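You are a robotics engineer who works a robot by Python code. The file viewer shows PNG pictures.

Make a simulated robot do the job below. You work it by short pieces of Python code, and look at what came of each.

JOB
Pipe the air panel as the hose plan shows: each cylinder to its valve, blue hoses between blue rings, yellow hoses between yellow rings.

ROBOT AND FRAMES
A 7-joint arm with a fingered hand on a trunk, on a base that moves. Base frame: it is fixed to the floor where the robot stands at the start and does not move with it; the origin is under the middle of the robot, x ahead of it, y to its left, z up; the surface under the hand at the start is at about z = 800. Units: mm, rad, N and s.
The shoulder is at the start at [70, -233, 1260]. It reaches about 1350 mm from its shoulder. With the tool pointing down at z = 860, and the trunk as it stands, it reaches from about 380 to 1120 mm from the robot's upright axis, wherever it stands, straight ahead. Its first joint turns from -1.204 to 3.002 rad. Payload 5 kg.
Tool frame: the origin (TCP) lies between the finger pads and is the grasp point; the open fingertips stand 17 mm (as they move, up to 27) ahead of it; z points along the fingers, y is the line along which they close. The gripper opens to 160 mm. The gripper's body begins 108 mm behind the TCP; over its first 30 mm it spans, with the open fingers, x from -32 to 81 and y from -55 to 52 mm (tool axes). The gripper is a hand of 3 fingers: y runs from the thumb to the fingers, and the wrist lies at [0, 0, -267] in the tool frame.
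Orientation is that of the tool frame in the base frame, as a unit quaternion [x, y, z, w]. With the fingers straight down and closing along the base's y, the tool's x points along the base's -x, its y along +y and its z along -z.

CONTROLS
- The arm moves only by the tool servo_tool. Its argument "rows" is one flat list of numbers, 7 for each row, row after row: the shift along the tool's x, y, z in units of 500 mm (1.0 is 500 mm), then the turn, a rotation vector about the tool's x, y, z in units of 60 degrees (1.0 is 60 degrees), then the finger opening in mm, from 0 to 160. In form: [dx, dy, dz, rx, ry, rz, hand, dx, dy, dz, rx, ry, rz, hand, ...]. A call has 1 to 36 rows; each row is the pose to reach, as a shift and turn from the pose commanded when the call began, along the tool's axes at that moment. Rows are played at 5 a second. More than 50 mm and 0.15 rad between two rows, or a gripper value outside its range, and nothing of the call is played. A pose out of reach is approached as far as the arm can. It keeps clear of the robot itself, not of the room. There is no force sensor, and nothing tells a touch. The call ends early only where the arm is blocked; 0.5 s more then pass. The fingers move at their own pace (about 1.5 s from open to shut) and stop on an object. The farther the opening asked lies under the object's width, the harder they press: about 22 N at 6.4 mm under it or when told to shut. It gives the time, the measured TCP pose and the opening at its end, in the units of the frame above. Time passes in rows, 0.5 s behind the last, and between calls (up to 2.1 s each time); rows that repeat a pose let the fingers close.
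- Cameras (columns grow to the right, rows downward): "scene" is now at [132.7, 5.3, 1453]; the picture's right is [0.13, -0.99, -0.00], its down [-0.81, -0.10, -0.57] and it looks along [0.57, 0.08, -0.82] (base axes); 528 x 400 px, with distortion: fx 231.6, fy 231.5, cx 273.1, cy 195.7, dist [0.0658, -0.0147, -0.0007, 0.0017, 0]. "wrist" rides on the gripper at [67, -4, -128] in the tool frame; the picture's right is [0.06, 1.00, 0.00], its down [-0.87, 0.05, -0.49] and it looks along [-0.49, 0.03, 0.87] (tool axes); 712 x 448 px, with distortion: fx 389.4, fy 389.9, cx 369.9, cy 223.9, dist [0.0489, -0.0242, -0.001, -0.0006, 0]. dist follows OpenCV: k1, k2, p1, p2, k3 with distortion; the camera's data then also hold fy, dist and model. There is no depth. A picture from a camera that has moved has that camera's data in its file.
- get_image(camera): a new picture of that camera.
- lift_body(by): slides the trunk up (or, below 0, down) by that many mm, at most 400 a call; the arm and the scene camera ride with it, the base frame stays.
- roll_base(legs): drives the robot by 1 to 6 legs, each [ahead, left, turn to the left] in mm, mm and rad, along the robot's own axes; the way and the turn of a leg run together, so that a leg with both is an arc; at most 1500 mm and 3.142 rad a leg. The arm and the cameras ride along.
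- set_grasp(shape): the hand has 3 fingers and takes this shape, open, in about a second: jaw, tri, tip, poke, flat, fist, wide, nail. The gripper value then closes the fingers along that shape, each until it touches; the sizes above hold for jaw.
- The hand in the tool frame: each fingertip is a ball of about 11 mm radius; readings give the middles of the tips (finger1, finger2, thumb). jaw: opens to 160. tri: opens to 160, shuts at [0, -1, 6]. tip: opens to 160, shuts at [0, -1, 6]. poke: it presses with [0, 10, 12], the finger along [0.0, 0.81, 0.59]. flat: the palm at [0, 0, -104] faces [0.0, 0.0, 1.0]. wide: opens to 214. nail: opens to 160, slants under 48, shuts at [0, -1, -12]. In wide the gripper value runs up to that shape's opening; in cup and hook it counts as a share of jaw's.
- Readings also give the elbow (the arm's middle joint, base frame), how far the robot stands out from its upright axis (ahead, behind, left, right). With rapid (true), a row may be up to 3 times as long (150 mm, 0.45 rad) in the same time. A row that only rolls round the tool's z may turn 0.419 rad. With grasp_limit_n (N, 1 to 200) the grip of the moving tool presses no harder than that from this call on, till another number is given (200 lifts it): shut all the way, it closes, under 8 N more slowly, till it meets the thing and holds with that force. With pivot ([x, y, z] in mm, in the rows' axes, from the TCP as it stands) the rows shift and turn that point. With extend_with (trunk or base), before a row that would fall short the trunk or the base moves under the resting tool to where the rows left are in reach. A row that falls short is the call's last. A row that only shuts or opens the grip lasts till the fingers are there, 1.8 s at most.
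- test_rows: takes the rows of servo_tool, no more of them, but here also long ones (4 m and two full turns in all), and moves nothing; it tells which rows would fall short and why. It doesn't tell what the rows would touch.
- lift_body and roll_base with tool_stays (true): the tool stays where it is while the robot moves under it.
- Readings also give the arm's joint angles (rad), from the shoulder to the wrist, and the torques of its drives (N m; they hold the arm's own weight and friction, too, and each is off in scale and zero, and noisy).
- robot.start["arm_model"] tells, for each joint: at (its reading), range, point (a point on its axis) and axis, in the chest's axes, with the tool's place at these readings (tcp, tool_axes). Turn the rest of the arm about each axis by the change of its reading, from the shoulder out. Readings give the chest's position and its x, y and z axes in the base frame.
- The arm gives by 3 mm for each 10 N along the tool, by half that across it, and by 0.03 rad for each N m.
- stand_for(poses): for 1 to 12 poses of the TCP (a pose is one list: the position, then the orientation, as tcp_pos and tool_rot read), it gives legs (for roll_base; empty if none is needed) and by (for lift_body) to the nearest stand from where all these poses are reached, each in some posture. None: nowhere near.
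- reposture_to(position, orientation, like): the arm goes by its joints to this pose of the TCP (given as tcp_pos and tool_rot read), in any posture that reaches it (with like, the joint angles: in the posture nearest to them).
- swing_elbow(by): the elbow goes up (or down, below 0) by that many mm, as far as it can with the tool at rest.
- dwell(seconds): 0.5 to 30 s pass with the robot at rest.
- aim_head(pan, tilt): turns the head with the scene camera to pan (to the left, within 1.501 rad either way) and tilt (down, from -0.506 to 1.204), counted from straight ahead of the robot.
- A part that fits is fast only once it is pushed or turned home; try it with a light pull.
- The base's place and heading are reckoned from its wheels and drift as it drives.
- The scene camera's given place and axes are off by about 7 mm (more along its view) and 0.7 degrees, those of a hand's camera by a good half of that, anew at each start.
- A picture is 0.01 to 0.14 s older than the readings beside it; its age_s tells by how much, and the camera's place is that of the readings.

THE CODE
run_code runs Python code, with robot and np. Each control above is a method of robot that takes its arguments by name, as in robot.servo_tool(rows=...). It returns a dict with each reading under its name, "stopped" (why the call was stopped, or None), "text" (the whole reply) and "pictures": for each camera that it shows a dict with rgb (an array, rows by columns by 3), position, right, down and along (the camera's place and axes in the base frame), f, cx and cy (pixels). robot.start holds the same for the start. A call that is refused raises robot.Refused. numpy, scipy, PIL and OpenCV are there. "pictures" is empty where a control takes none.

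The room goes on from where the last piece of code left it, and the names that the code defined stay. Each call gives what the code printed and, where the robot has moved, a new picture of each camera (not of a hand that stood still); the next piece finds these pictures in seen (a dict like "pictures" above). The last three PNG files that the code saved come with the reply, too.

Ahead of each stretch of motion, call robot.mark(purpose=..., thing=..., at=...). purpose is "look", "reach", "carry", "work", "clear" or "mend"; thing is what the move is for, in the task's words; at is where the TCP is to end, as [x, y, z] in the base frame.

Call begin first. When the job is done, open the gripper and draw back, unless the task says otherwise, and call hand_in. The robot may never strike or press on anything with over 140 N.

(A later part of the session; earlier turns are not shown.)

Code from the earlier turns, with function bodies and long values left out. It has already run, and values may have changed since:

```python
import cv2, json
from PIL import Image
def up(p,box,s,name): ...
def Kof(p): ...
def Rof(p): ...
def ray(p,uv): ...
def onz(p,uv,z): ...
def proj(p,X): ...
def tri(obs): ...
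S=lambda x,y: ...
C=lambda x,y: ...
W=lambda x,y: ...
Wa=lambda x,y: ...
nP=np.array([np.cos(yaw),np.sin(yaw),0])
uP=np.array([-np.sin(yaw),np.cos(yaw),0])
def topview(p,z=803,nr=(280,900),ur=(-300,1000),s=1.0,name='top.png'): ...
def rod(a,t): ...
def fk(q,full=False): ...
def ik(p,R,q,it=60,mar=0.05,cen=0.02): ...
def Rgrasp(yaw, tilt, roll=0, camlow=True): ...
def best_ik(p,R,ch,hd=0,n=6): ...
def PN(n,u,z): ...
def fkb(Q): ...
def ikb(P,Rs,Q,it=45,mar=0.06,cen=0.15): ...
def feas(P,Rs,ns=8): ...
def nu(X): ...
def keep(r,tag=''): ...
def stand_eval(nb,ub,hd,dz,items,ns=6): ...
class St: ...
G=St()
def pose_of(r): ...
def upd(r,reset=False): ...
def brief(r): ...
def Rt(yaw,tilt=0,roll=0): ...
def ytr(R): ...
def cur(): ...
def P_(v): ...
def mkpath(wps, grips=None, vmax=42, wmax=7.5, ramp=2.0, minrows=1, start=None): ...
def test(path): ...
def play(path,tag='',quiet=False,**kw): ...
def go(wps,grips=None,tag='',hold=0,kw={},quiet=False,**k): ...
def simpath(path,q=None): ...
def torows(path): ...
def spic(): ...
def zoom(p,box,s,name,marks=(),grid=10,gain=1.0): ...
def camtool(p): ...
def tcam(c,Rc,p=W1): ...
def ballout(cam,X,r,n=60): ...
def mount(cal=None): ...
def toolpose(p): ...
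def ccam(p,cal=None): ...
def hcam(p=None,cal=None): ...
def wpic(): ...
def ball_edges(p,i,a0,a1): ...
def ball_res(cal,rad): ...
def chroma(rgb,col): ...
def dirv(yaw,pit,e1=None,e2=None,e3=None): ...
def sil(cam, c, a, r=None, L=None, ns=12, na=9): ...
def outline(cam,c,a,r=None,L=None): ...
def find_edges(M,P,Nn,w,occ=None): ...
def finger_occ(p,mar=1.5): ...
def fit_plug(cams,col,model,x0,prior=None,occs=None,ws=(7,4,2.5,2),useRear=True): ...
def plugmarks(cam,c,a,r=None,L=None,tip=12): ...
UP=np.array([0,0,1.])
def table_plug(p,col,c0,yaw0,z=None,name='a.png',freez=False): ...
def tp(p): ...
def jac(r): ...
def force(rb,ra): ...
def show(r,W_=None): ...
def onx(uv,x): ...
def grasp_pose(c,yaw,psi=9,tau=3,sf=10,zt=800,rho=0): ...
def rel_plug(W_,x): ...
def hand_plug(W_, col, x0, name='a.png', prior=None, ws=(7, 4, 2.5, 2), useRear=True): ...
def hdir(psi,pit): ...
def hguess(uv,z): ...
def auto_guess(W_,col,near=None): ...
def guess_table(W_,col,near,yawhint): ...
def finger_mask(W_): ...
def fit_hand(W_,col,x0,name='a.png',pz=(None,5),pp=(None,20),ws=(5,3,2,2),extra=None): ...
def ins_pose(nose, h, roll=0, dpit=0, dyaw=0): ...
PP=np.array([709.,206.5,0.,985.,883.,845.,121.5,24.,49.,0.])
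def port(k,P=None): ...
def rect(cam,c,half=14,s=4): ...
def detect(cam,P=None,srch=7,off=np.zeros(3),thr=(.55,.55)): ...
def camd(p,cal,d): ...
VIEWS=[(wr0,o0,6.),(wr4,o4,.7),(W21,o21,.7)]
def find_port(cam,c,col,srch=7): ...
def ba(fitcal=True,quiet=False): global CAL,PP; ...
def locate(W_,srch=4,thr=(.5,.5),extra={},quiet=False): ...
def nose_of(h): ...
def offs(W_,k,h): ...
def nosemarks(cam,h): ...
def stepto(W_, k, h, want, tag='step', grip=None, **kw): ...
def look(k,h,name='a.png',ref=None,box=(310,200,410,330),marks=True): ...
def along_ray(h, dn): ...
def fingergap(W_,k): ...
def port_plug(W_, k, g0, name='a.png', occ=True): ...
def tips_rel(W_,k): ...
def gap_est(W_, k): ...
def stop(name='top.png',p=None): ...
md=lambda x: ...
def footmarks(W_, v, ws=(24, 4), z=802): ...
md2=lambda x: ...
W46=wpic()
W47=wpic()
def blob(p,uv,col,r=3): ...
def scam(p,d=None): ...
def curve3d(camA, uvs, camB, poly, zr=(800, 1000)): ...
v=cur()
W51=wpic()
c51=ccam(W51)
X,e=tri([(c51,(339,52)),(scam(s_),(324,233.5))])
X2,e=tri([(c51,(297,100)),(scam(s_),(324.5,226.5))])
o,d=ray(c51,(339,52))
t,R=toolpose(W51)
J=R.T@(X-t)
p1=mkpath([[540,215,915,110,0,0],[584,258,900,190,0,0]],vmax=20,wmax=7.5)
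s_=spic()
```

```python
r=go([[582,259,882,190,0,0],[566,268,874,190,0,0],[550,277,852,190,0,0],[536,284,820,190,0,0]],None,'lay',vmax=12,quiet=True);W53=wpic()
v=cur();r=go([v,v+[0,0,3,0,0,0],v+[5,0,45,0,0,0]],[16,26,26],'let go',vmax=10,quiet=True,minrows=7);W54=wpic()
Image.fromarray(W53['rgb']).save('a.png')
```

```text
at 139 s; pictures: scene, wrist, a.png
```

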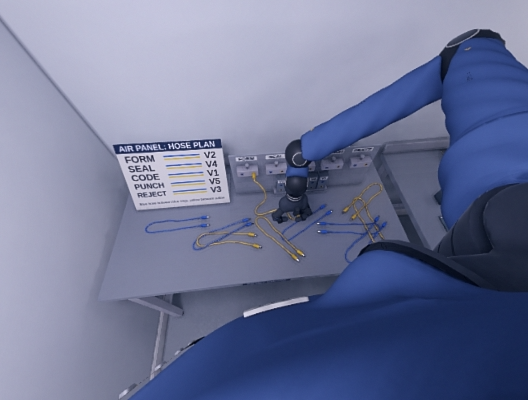

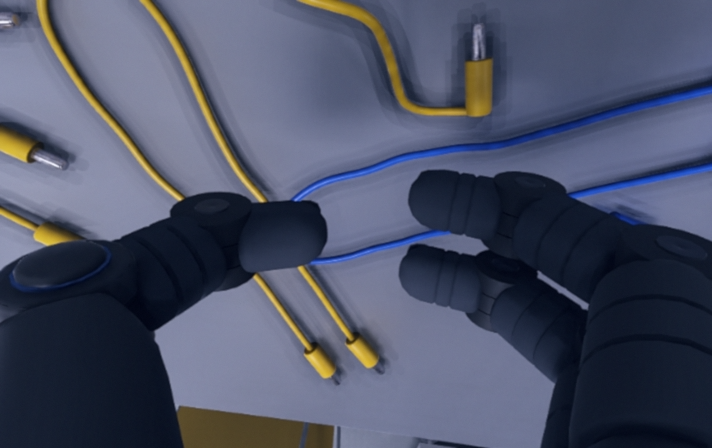

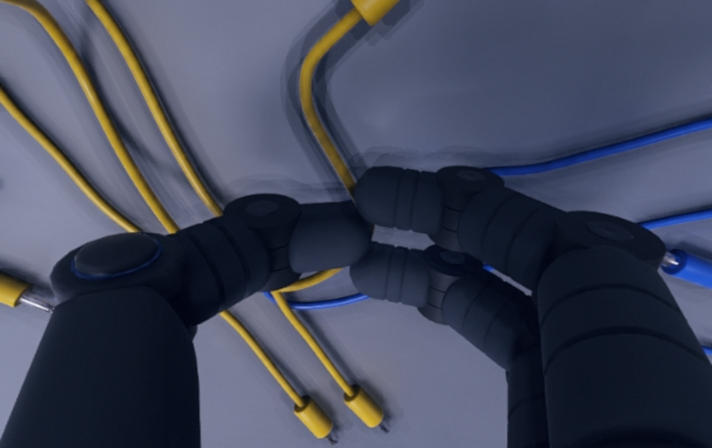

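```python
c54=ccam(W54);x=table_plug(W54,'y',*guess_table(W54,'y',(479,88,18),8),name=None)
hose=[nu(onz(c54,q,803)) for q in [(465,111),(435,112),(410,107),(398,88),(388,52),(372,22),(340,7),(305,0)]];print(np.array(hose)[:,:2].round().tolist())
print(np.array([nu(onz(c54,q,802)) for q in [(300,198),(340,177),(420,153),(500,144),(600,114),(712,90)]])[:,:2].round().tolist())
robot.mark(purpose='reach',thing='free plug of the FORM yellow hose',at=list(PN(600,280,801)))
p=mkpath([[555,270,905,100,0,0],[565,275,900,0,2,0]],wmax=8.4,ramp=2);r=play(p,'turn',quiet=True);W55=wpic();s_=spic()
def wtop(W_,z=803,nr=(480,720),ur=(130,480),s=3.5,name='a.png',marks=(),cam=None):
    cam=cam or ccam(W_);us=np.arange(ur[1],ur[0],-1/s);ns=np.arange(nr[1],nr[0],-1/s)
    U,N=np.meshgrid(us,ns);X=(U[...,None]*uP+N[...,None]*nP+np.array([0,0,z])).reshape(-1,3)
    c=(X-cam['position'])@Rof(cam);bad=(c[:,2]<20)|(np.hypot(c[:,0],c[:,1])>1.45*c[:,2])
    uv=proj(cam,X);uv[bad]=-10;uv=uv.reshape(*U.shape,2).astype(np.float32)
    im=cv2.remap(cam['rgb'],uv[...,0],uv[...,1],cv2.INTER_CUBIC);im=np.clip(255*(im/255.)**(1/1.3),0,255).astype(np.uint8)
    f=lambda n,u:(int((ur[1]-u)*s),int((nr[1]-n)*s));st_=50 if s<4.5 else 20
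    for u in range(int(np.ceil(ur[0]/st_))*st_,int(ur[1]),st_):
        x=f(0,u)[0];cv2.line(im,(x,0),(x,8),(255,255,255));cv2.putText(im,str(u),(x-15,22),0,.4,(255,255,255))
    for n in range(int(np.ceil(nr[0]/st_))*st_,int(nr[1]),st_):
        y=f(n,0)[1];cv2.line(im,(0,y),(8,y),(255,255,255));cv2.putText(im,str(n),(10,y+4),0,.4,(255,255,255))
    for m in marks: cv2.polylines(im,[np.array([f(q[0],q[1]) for q in m],np.int32)],False,(255,0,0),1)
    if name:Image.fromarray(im).save(name)
    return im
wtop(W55);wtop(W54,name='b.png');
```

```text
plug [590.96 241.93  20.59 805.78  -0.76] rms 0.78 n 36
[[579.0, 243.0], [575.0, 257.0], [575.0, 270.0], [582.0, 278.0], [596.0, 287.0], [606.0, 296.0], [608.0, 311.0], [607.0, 326.0]]
[[514.0, 315.0], [531.0, 296.0], [554.0, 258.0], [567.0, 220.0], [592.0, 179.0], [614.0, 133.0]]
at 144 s; pictures: scene, wrist, a.png, b.png
```

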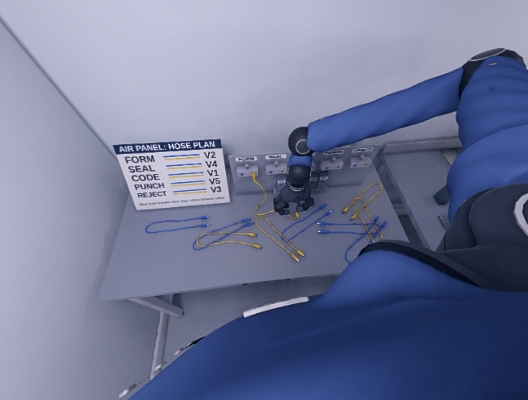

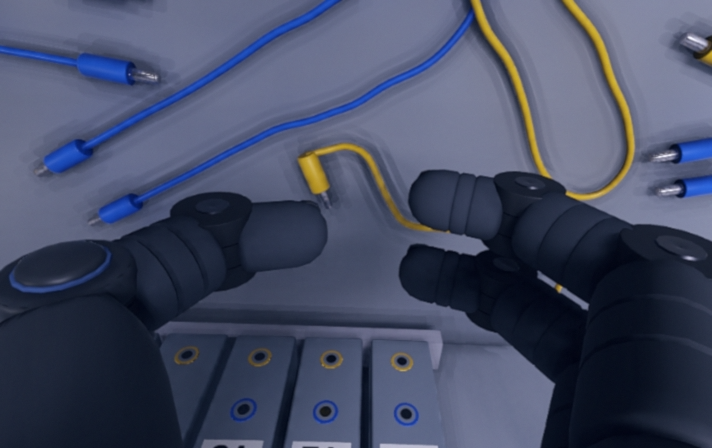

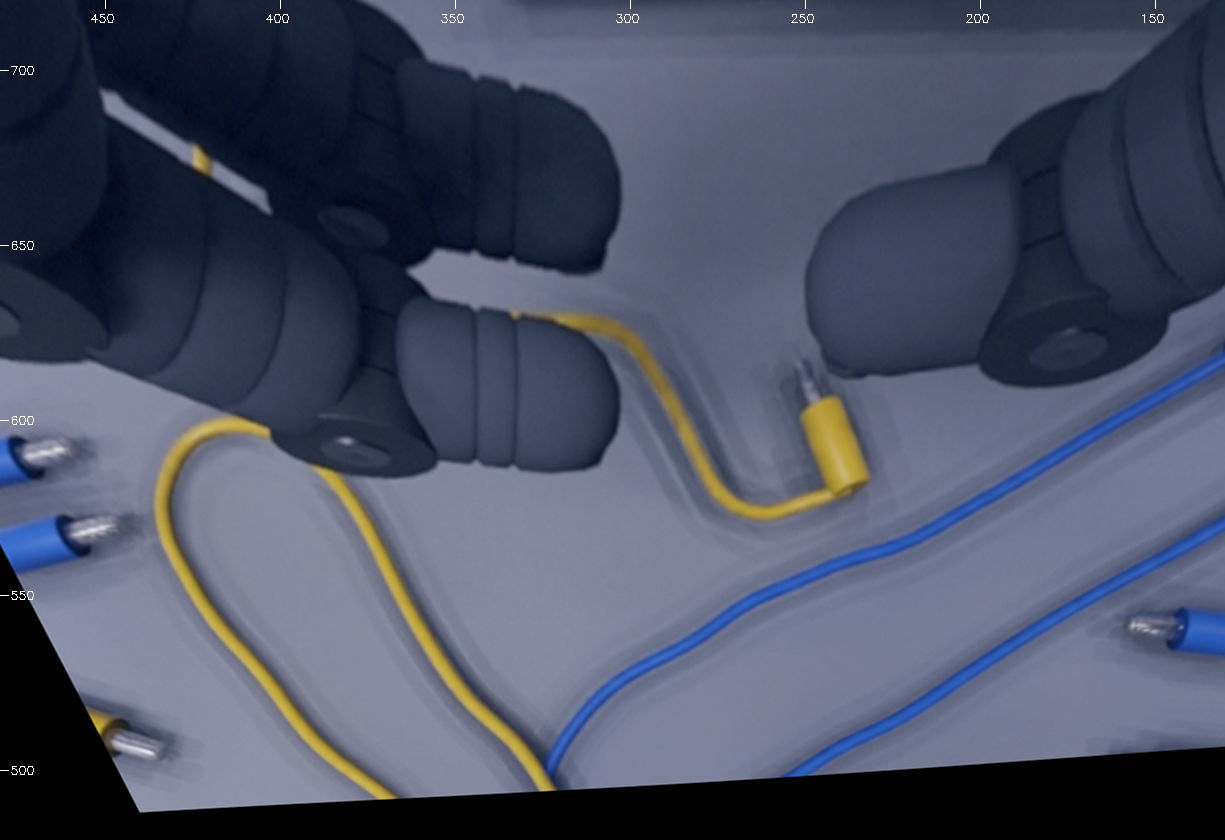

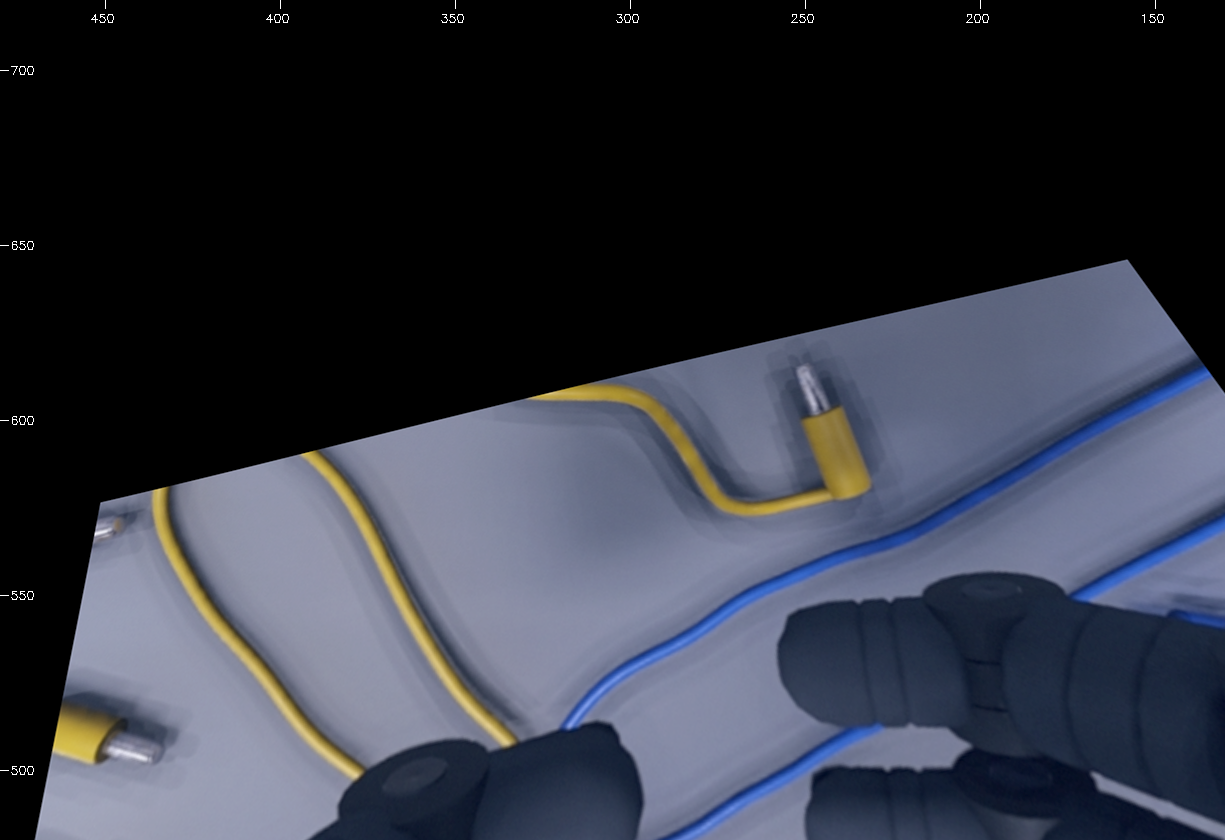

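```python
c55=ccam(W55)
print(curve3d(c54,[(465,111),(435,112),(410,107),(398,88),(388,52),(372,22),(340,7),(305,0)],c55,[(310,153),(330,148),(352,147),(367,157),(378,180),(392,208),(408,224),(435,229),(470,230)],(795,880)).round(1))
p_=wpic();locate(p_);VIEWS.append((W55,detect(c55,srch=4),.7));print(list(VIEWS[-1][1]))
```

```text
[[578.8 242.9 801.5   0.3]
 [575.1 257.2 802.    0.2]
 [575.6 270.6 807.    0.2]
 [584.  279.4 816.    0.1]
 [597.4 287.7 821.5   0.1]
 [606.5 296.6 827.5   0.2]
 [608.6 309.  834.5   0.2]
 [607.9 321.2 837.    0.2]]
locate ['V1y', 'V1b', 'V2y', 'V2b', 'V3y', 'V3b', 'V4y'] [-0.04  0.05 -0.04  0.34  0.08  0.11] rms 0.13
['V1y', 'V1b', 'V2y', 'V2b', 'V3y', 'V3b', 'V4y']
at 144 s; pictures: none, as the robot has not moved
```

```python
robot.mark(purpose='mend',thing='tow the plug into line with its hose',at=list(PN(578,318,806)))
p=mkpath([[567,268,850,-55,0,0],[567.3,268.3,806,-60,0,0]],[14,14],vmax=16,wmax=8);simpath(p)
r=play(p,'hook',quiet=True);W56=wpic()
r=go([[579,285,806,-60,0,0],[584,305,806,-60,0,0],[578,324,806,-60,0,0]],None,'tow',vmax=9,quiet=True);W57=wpic()
v=cur();r=go([v+[2,-5,14,0,0,0],v+[8,-25,45,0,0,0]],[16,24],'unhook',vmax=12,quiet=True);W58=wpic()
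Image.fromarray(np.vstack([W56['rgb'][60:400],W57['rgb'][60:400]])).save('a.png')
```

```text
ok [ 1.    0.96 -1.72  1.9  -1.06 -0.5   2.22] elbow [ 525.76 -115.59 1355.93]
at 150 s; pictures: scene, wrist, a.png
```

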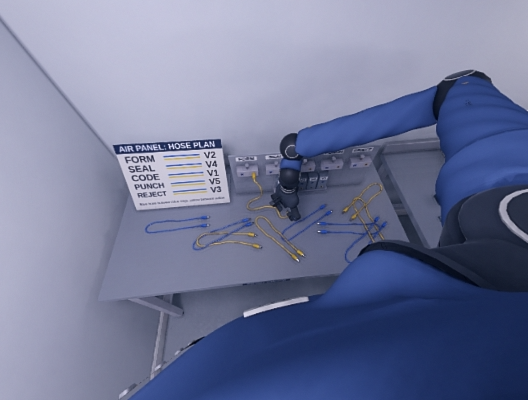

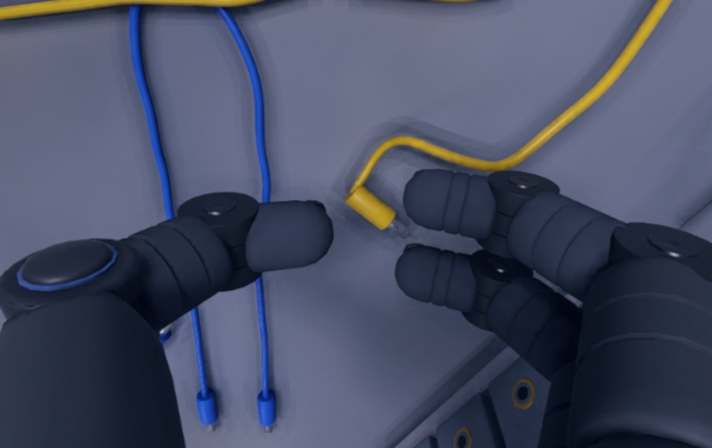

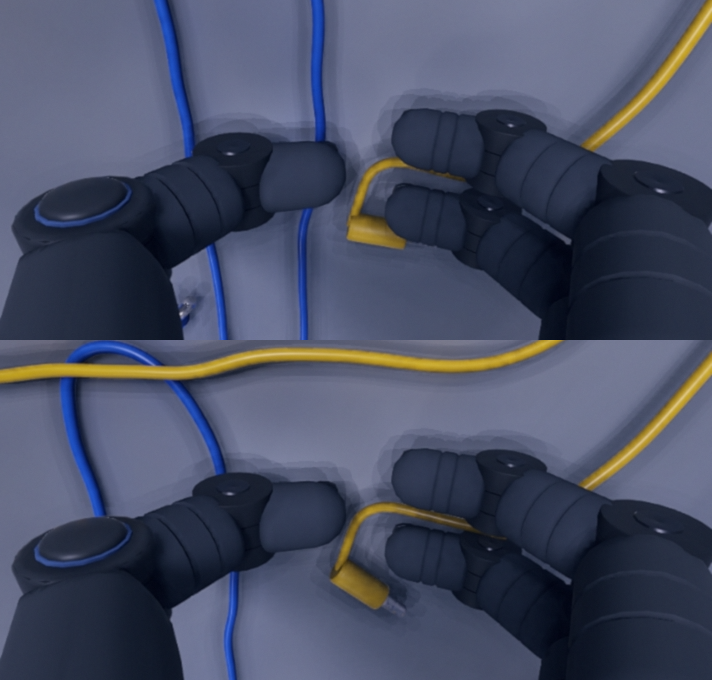

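```python
c58=ccam(W58);x=table_plug(W58,'y',*guess_table(W58,'y',(371,208,18),-12),name=None)
print(curve3d(c58,[(358,185),(372,160),(388,143),(410,141),(450,157),(500,166)],ccam(W57),[(337,235+60-0),(346,205+60),(360,180+60),(380,168+60),(410,170+60),(470,186+60),(540,190+60)],(795,860)).round(1))
def feet(v,ws):
    R=Rt(*v[3:6]);o=[]
    for w_ in ws:
        for T,rad,sg in(([15,w_/2+10.5,-12],10.2,1),([-15,w_/2+10.5,-12],10.2,1),([0,-w_/2-12,-12],11.2,-1)):
            c=P_(v)+R@T;e=c+R@[0,sg*25,0];hy=v[3]+90*sg
            o.append([nu(c+rad*dirv(hy+t,0)) for t in np.linspace(90,270,12)]+[nu(e+rad*dirv(hy+t,0)) for t in np.linspace(-90,90,12)]+[nu(c+rad*dirv(hy+90,0))])
    return o
Jt=np.array(x[:2])-nu(dirv(x[2],0))[:2]*11.5;print('joint',Jt)
hy=-62;f=nu(dirv(hy,0))[:2];l=nu(dirv(hy+90,0))[:2]
v1=np.r_[Jt+f*1+l*13,800,hy,2,0];v2=np.r_[Jt+f*3+l*1,800,hy,2,0]
wtop(W58,806,(510,680),(200,400),5.5,marks=feet(v1,[42])+feet(v2,[8]));
```

```text
plug [598.83 285.3   -7.4  806.11  -0.04] rms 0.56 n 36
[[589.8 287.6 795.    3.5]
 [588.3 302.9 795.    7.5]
 [589.9 314.5 795.    6.5]
 [598.3 321.3 795.    4.2]
 [619.7 325.8 795.    8.8]
 [643.6 336.1 795.   11.3]]
joint [587.43 286.78]
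at 150 s; pictures: a.png
```

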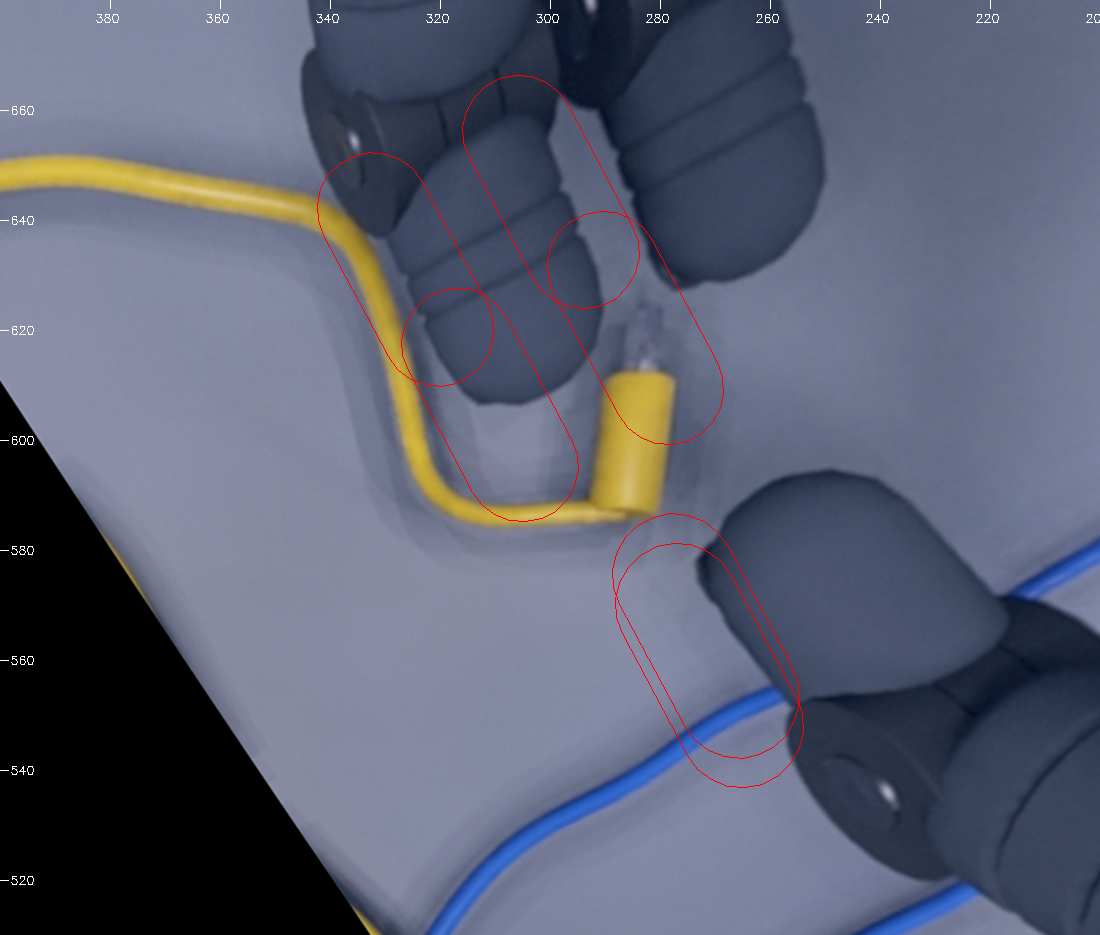

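```python
robot.mark(purpose='reach',thing='free plug of the FORM yellow hose',at=list(P_(v2)))
m_=v1.copy();m_[2]=822;v1[2]=800.5
r0=G.r;r=go([m_,v1],[42,42],'land',quiet=True,vmax=12);W59=wpic();print(tp(W59),force(r,r0))
v3=np.r_[Jt+f*3+l*2,800.5,hy,2,0]
r=go([v3],[16],'sweep',quiet=True,minrows=5);W60=wpic();print(r['fingertips'])
Image.fromarray(np.hstack([zoom(W_,(280,130,480,330),3,None,gain=1.5,grid=50) for W_ in(W59,W60)])).save('a.png')
```

```text
[601.05 292.6  800.24 -61.97   1.96  -0.09] [-0.83  1.15  5.5 ]
[[14.7, 17.2, -12.3], [-14.9, 15.8, -12.1], [-0.1, -18.1, -13.3]]
at 155 s; pictures: scene, wrist, a.png
```

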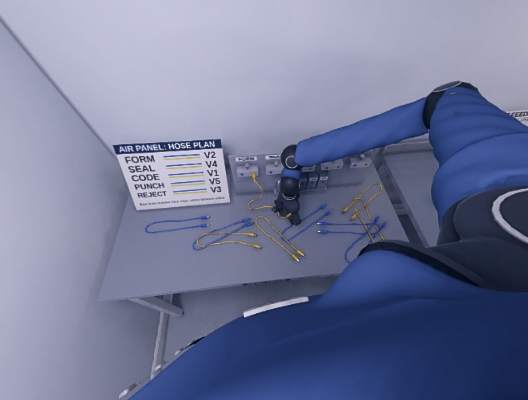

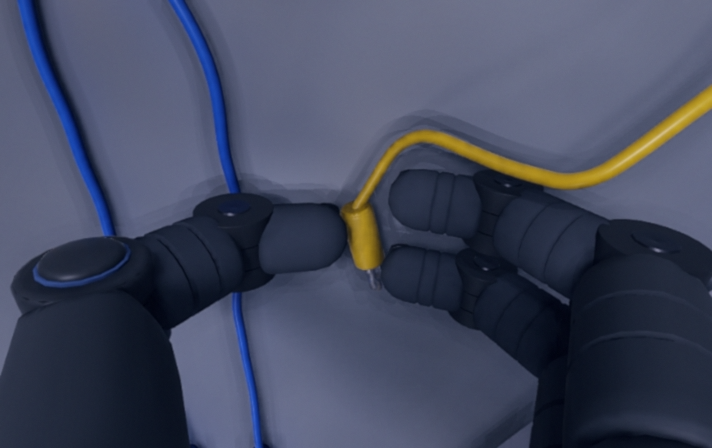

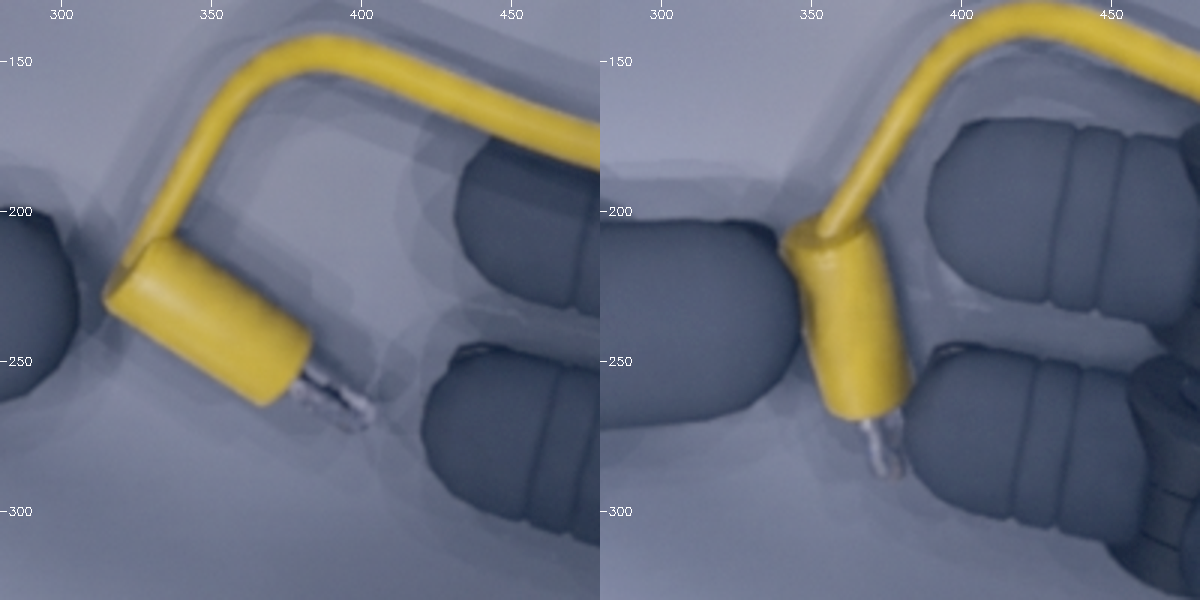

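```python
v=cur();v[:2]-=f*5;v[2]=799.8
r=go([v],[17],'back',quiet=True,minrows=2);W61=wpic()
r=go([v],[0],'close',quiet=True,hold=5,kw=dict(grasp_limit_n=5));W62=wpic();print(r['fingertips'])
robot.mark(purpose='carry',thing='free plug of the FORM yellow hose to V2 yellow port',at=list(PN(680,258,845)))
v[2]=840;r=go([v],[0],'lift',vmax=9,quiet=True);W63=wpic();print(r['fingertips'])
Image.fromarray(np.hstack([zoom(W_,(320,170,410,320),5,None,gain=1.6) for W_ in(W61,W62,W63)])).save('a.png')
```

```text
[[15.0, 6.0, -11.6], [-15.0, 13.7, -12.0], [0.4, -15.4, -13.2]]
[[15.4, 6.3, -11.1], [-14.7, 12.1, -12.0], [0.1, -14.6, -12.3]]
at 159 s; pictures: scene, wrist, a.png
```

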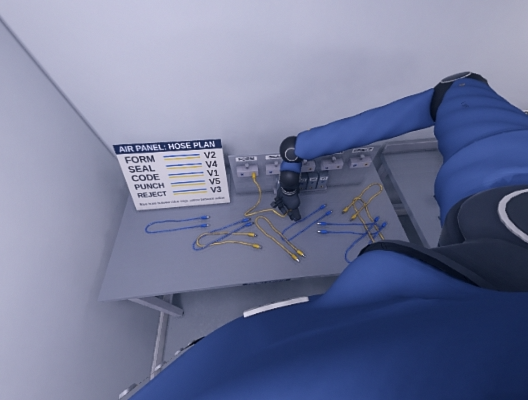

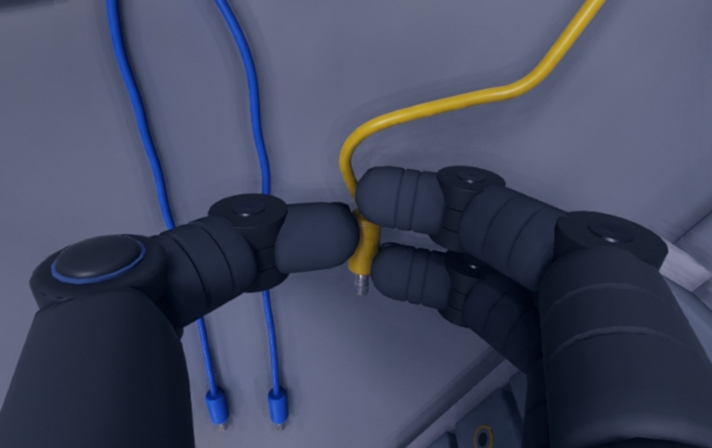

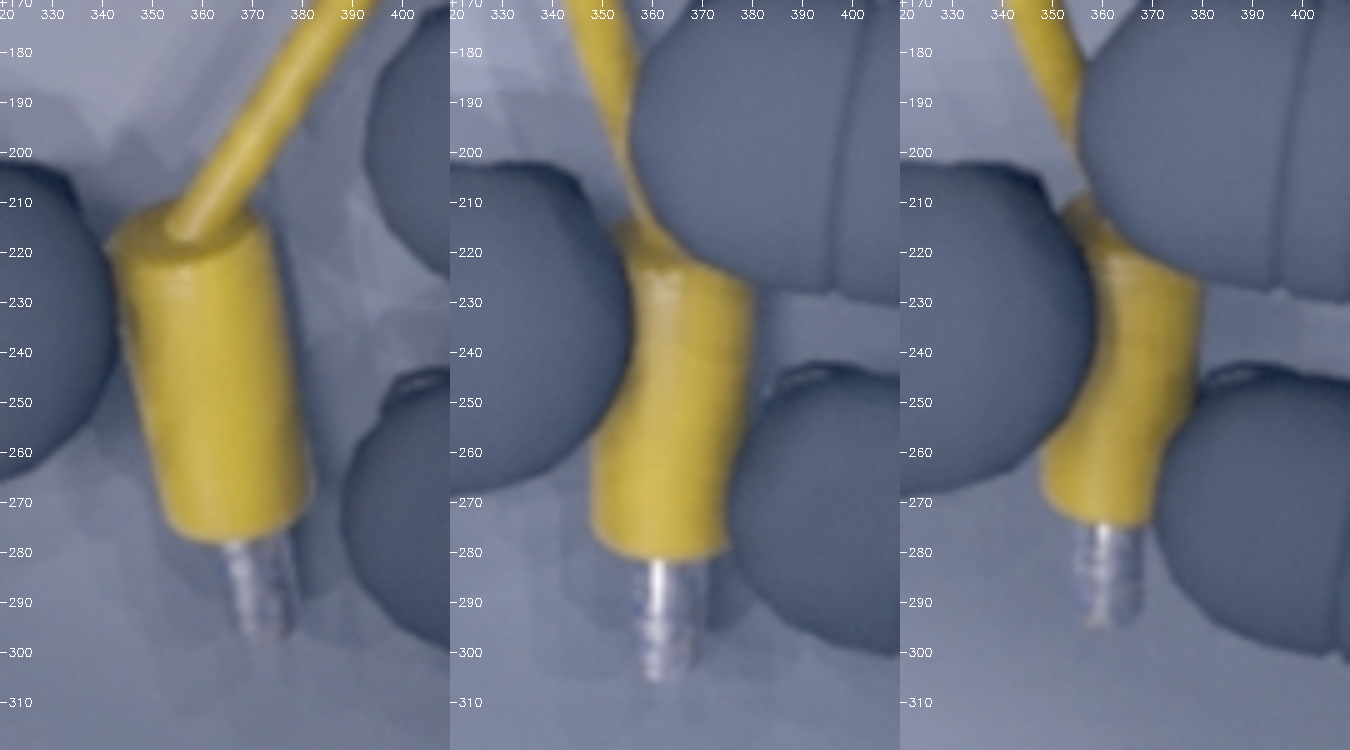

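```python
def plugview(W_,x,s=14,z=806):
    cam=ccam(W_);a=dirv(x[2],0);m=np.cross(UP,a);ts=np.arange(-20,32,1/s);ms=np.arange(10,-10,-1/s);T,M=np.meshgrid(ts,ms)
    X=PN(x[0],x[1],z)+T[...,None]*a+M[...,None]*m;uv=proj(cam,X.reshape(-1,3)).reshape(*T.shape,2).astype(np.float32)
    im=cv2.remap(cam['rgb'],uv[...,0],uv[...,1],cv2.INTER_CUBIC);im=np.clip(255*(im/255.)**(1/1.5),0,255).astype(np.uint8)
    for t in range(-20,32,5):
        X_=int((t+20)*s);cv2.line(im,(X_,0),(X_,8),(255,0,0));cv2.putText(im,str(t),(X_-8,20),0,.4,(255,255,255))
    for t in range(-8,9,2):
        Y=int((10-t)*s);cv2.line(im,(0,Y),(8,Y),(255,0,0))
    v=cam['position']-PN(x[0],x[1],z);print('view: ahead %.0f side %.0f up %.0f'%(v@a,v@m,v[2]));return im
xs=[table_plug(W47,'y',*guess_table(W47,'y',(536,136,18),-138),name=None),table_plug(W47,'b',*guess_table(W47,'b',(190,72,18),83),name=None),table_plug(W54,'y',*guess_table(W54,'y',(479,88,18),15),name=None),table_plug(W46,'y',*guess_table(W46,'y',(548,12,18),-138),name=None)]
Image.fromarray(np.vstack([np.hstack([plugview(W47,xs[0]),plugview(W47,xs[1])]),np.hstack([plugview(W54,xs[2]),plugview(W46,xs[3])])])).save('a.png')
```

```text
plug [ 413.68  258.16 -133.88  805.36   -0.37] rms 1.25 n 37
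plug [499.35 138.35  84.23 804.63  -0.3 ] rms 0.91 n 37
plug [590.96 241.93  20.59 805.78  -0.76] rms 0.78 n 36
plug [ 417.8   261.01 -132.96  798.97   -0.03] rms 4.88 n 23
view: ahead 55 side 72 up 168
view: ahead 23 side 75 up 168
view: ahead 40 side 46 up 191
view: ahead 63 side -4 up 152
at 159 s; pictures: a.png
```

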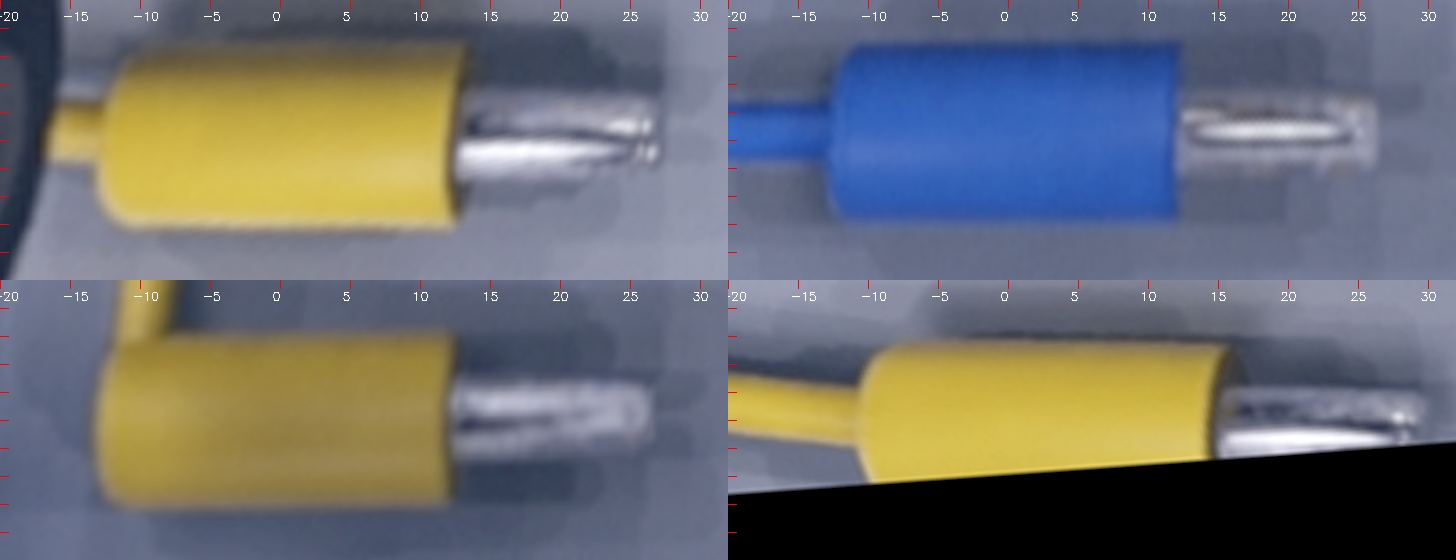

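```python
PL,PTIP=24.,14.
ba()
def h_from(apex,ztool,psi,pit):
    # in-hand pose from the pixel of the nose's end and its depth
    cam=hcam();o,d=ray(cam,apex);a=hdir(psi,pit);w=-d-(-d@a)*a;w/=np.linalg.norm(w)
    X=o+d*((ztool+2.35*w[2])-o[2])/d[2];N=X-2.35*w
    return np.r_[N-a*(PL/2+PTIP),psi,pit]
def nosemarks(cam,h):
    c=np.array(h[:3]);a=hdir(h[3],h[4])
    return [proj(cam,q) for q in sil(cam,c,a)[:3]]+[proj(cam,q) for q in sil(cam,c+a*(PL/2+4.5),a,3.0,12)[:2]]+[proj(cam,sil(cam,c+a*(PL/2+PTIP-2),a,2.35,4)[2])]
h=h_from((360.0,295.5),-4.6,0.5,2);print(h,nose_of(h))
Image.fromarray(np.hstack([zoom(W63,(325,200,405,320),8,None,nosemarks(hcam(),h),gain=1.5),zoom(W63,(325,200,405,320),8,None,gain=1.5)])).save('a.png')
def los(h,R):
    v=R@(nose_of(h)-hcam()['position']);return nu(v/np.linalg.norm(v))
def stage(k,h,dist,dpit,roll=0,dyaw=0):
    v=ins_pose(port(k),h,roll,dpit,PP[2]+dyaw);L=los(h,Rt(*v[3:]));v[:3]+=np.array([1.1,0,0])-L*dist;return v
v=stage('V2y',h,14,4.5);print(v)
p=mkpath([[610,285,862,-30,4,0],v+[-14,0,3,0,0,0],v],vmax=18,wmax=6);simpath(p)
r=play(p,'carry',quiet=True);W64=look('V2y',h,'b.png')
```

```text
PP [707.95 209.88   0.82 987.68 887.72 849.75 120.    24.    48.    -0.01] 
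sd [0.8  0.5  0.16 0.74 0.79 0.82] 
CAL [ 4.21  1.04 -4.14  0.01  8.02  0.13] [0.41 0.33 0.63 1.27 1.68 2.79] rms 0.5601065694329728
[-6.07 -0.69 -5.51  0.5   2.  ] [-32.05  -0.91  -4.6 ]
[667.06 257.62 851.38   1.32   6.5   -0.06]
  ok [ 1.14  0.98 -1.76  1.85 -1.03 -0.48  1.09] elbow [ 541.4  -118.85 1400.21]
locate ['V1b', 'V2b', 'V3b'] [ 0.79  0.74  0.59  0.18 -0.29  0.28] rms 0.36
nose - port [-7.97 -0.16  8.75] plug yaw,pitch -0.1 4.6
  cmd-true [-0.91 -0.29  1.13] w 0.5 [[15.4, 6.3, -11.1], [-14.7, 12.1, -12.0], [0.1, -14.6, -12.3]] F
at 163 s; pictures: scene, wrist, a.png, b.png
```

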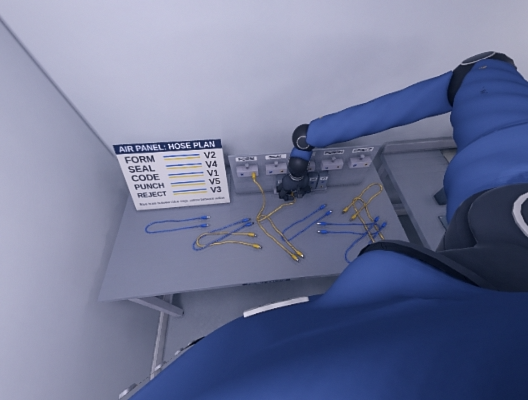

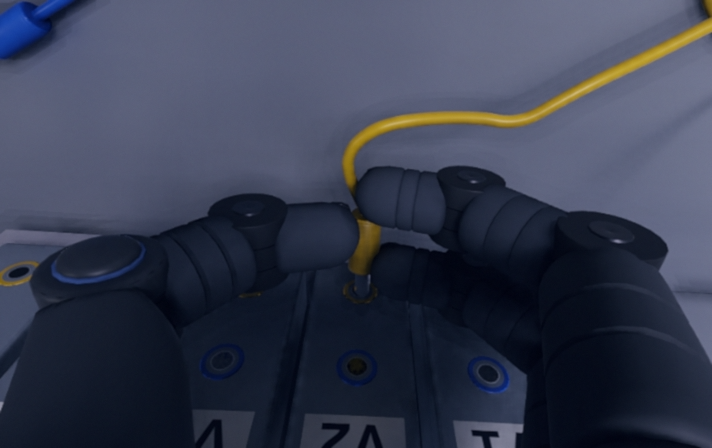

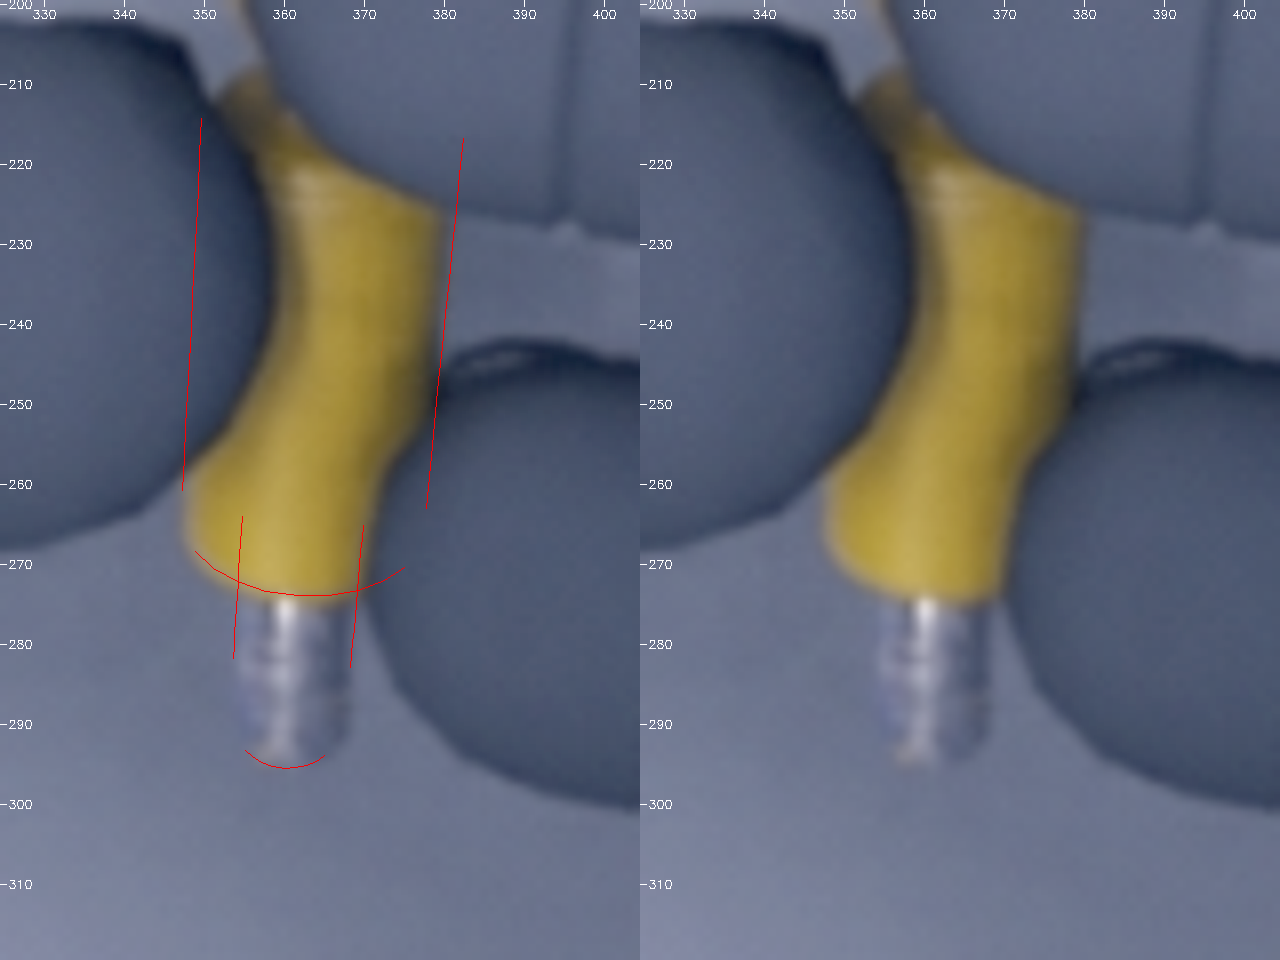

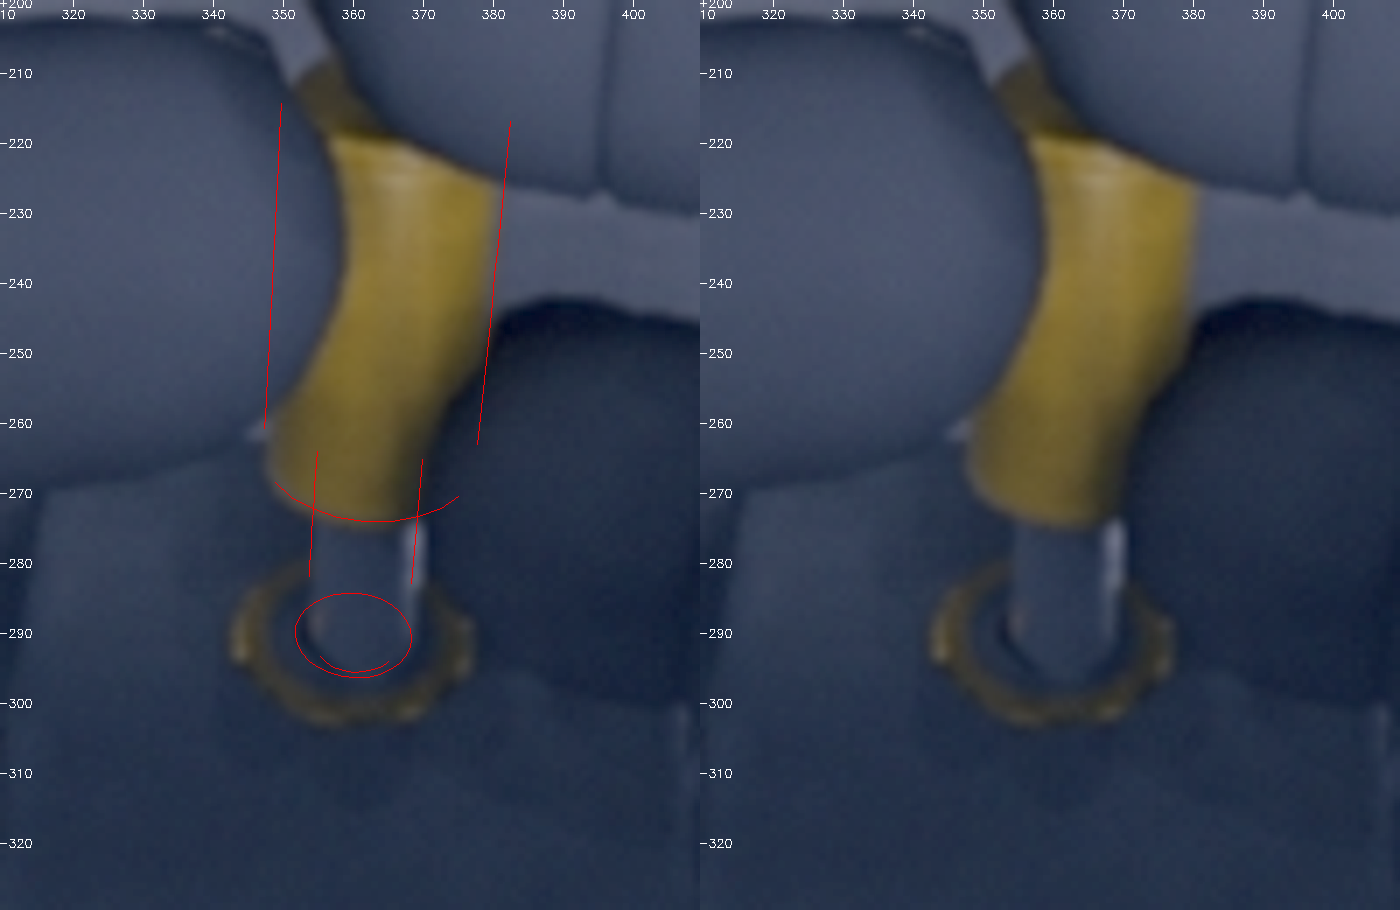

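```python
import inspect
print(h,cur(),G.grip)
W=look('V2y',h,'a.png')
Image.fromarray(W['rgb']).save('b.png')
```

```text
[-6.07 -0.69 -5.51  0.5   2.  ] [667.06 257.62 851.38   1.32   6.5   -0.06] 0.0
locate ['V1b', 'V2b', 'V3b'] [ 0.83  0.68  0.44  0.08 -0.24  0.2 ] rms 0.34
nose - port [-7.82 -0.09  8.53] plug yaw,pitch -0.1 4.6
  cmd-true [-1.05 -0.36  1.36] w 0.5 [[15.4, 6.3, -11.1], [-14.7, 12.1, -12.0], [0.1, -14.6, -12.3]] F
at 163 s; pictures: a.png, b.png
```

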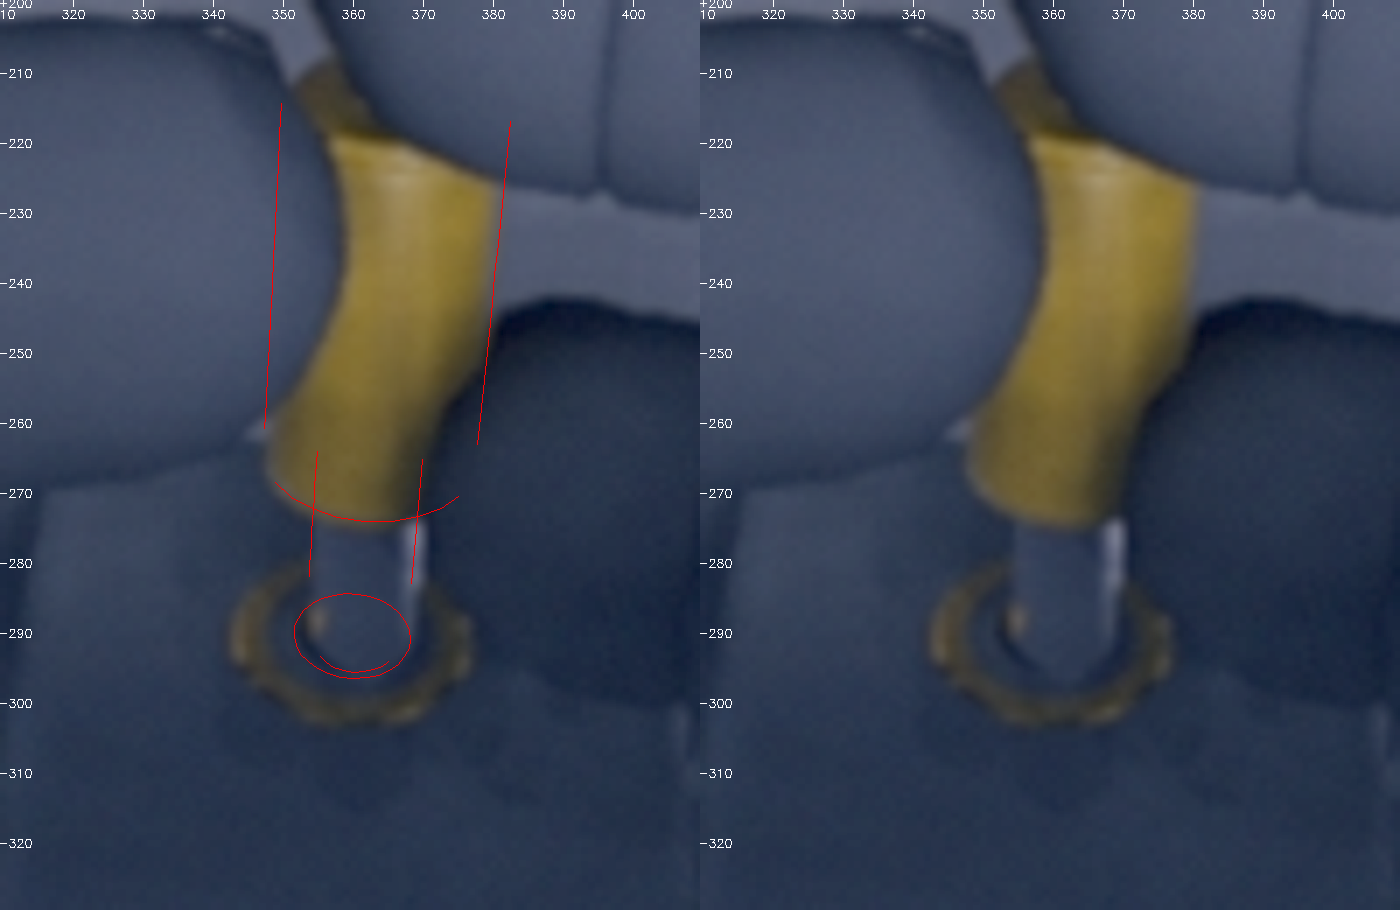

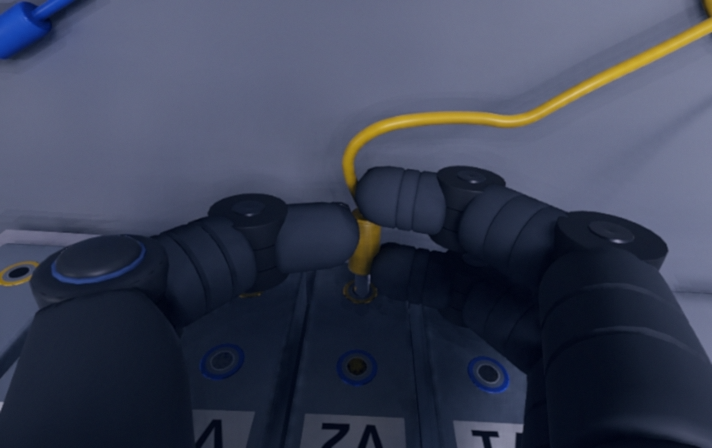

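```python
h=h_from((361.0,296.3),-4.6,1.5,2);print(h,nose_of(h))
rref=G.r
L=los(h,W['true'][1]);print(L)
robot.mark(purpose='carry',thing='yellow hose FORM, plug into V2 yellow',at=list(PN(*(cur()[:3]+[16,0,-8.5]))))
r=stepto(W,'V2y',h,np.array([1.1,0,0])+L*0.8,vmax=5,ramp=1)
W=look('V2y',h,'a.png',rref);fingergap(W,'V2y')
```

```text
[-6.47  0.24 -5.51  1.5   2.  ] [-32.45  -0.44  -4.6 ]
[ 0.71  0.03 -0.7 ]
locate ['V2b', 'V3b'] [ 0.13  0.56  0.54  0.32 -0.23 -0.09] rms 0.25
nose - port [ 1.21 -0.36  1.31] plug yaw,pitch -1.1 4.5
  cmd-true [-0.58 -0.02 -0.56] w 0.4 [[15.4, 6.3, -11.1], [-14.7, 12.1, -12.0], [0.1, -14.6, -12.3]] F [-1.28 -1.01  4.13]
  tips to face [37.1, 7.4, 20.6]
at 164 s; pictures: scene, wrist, a.png
```

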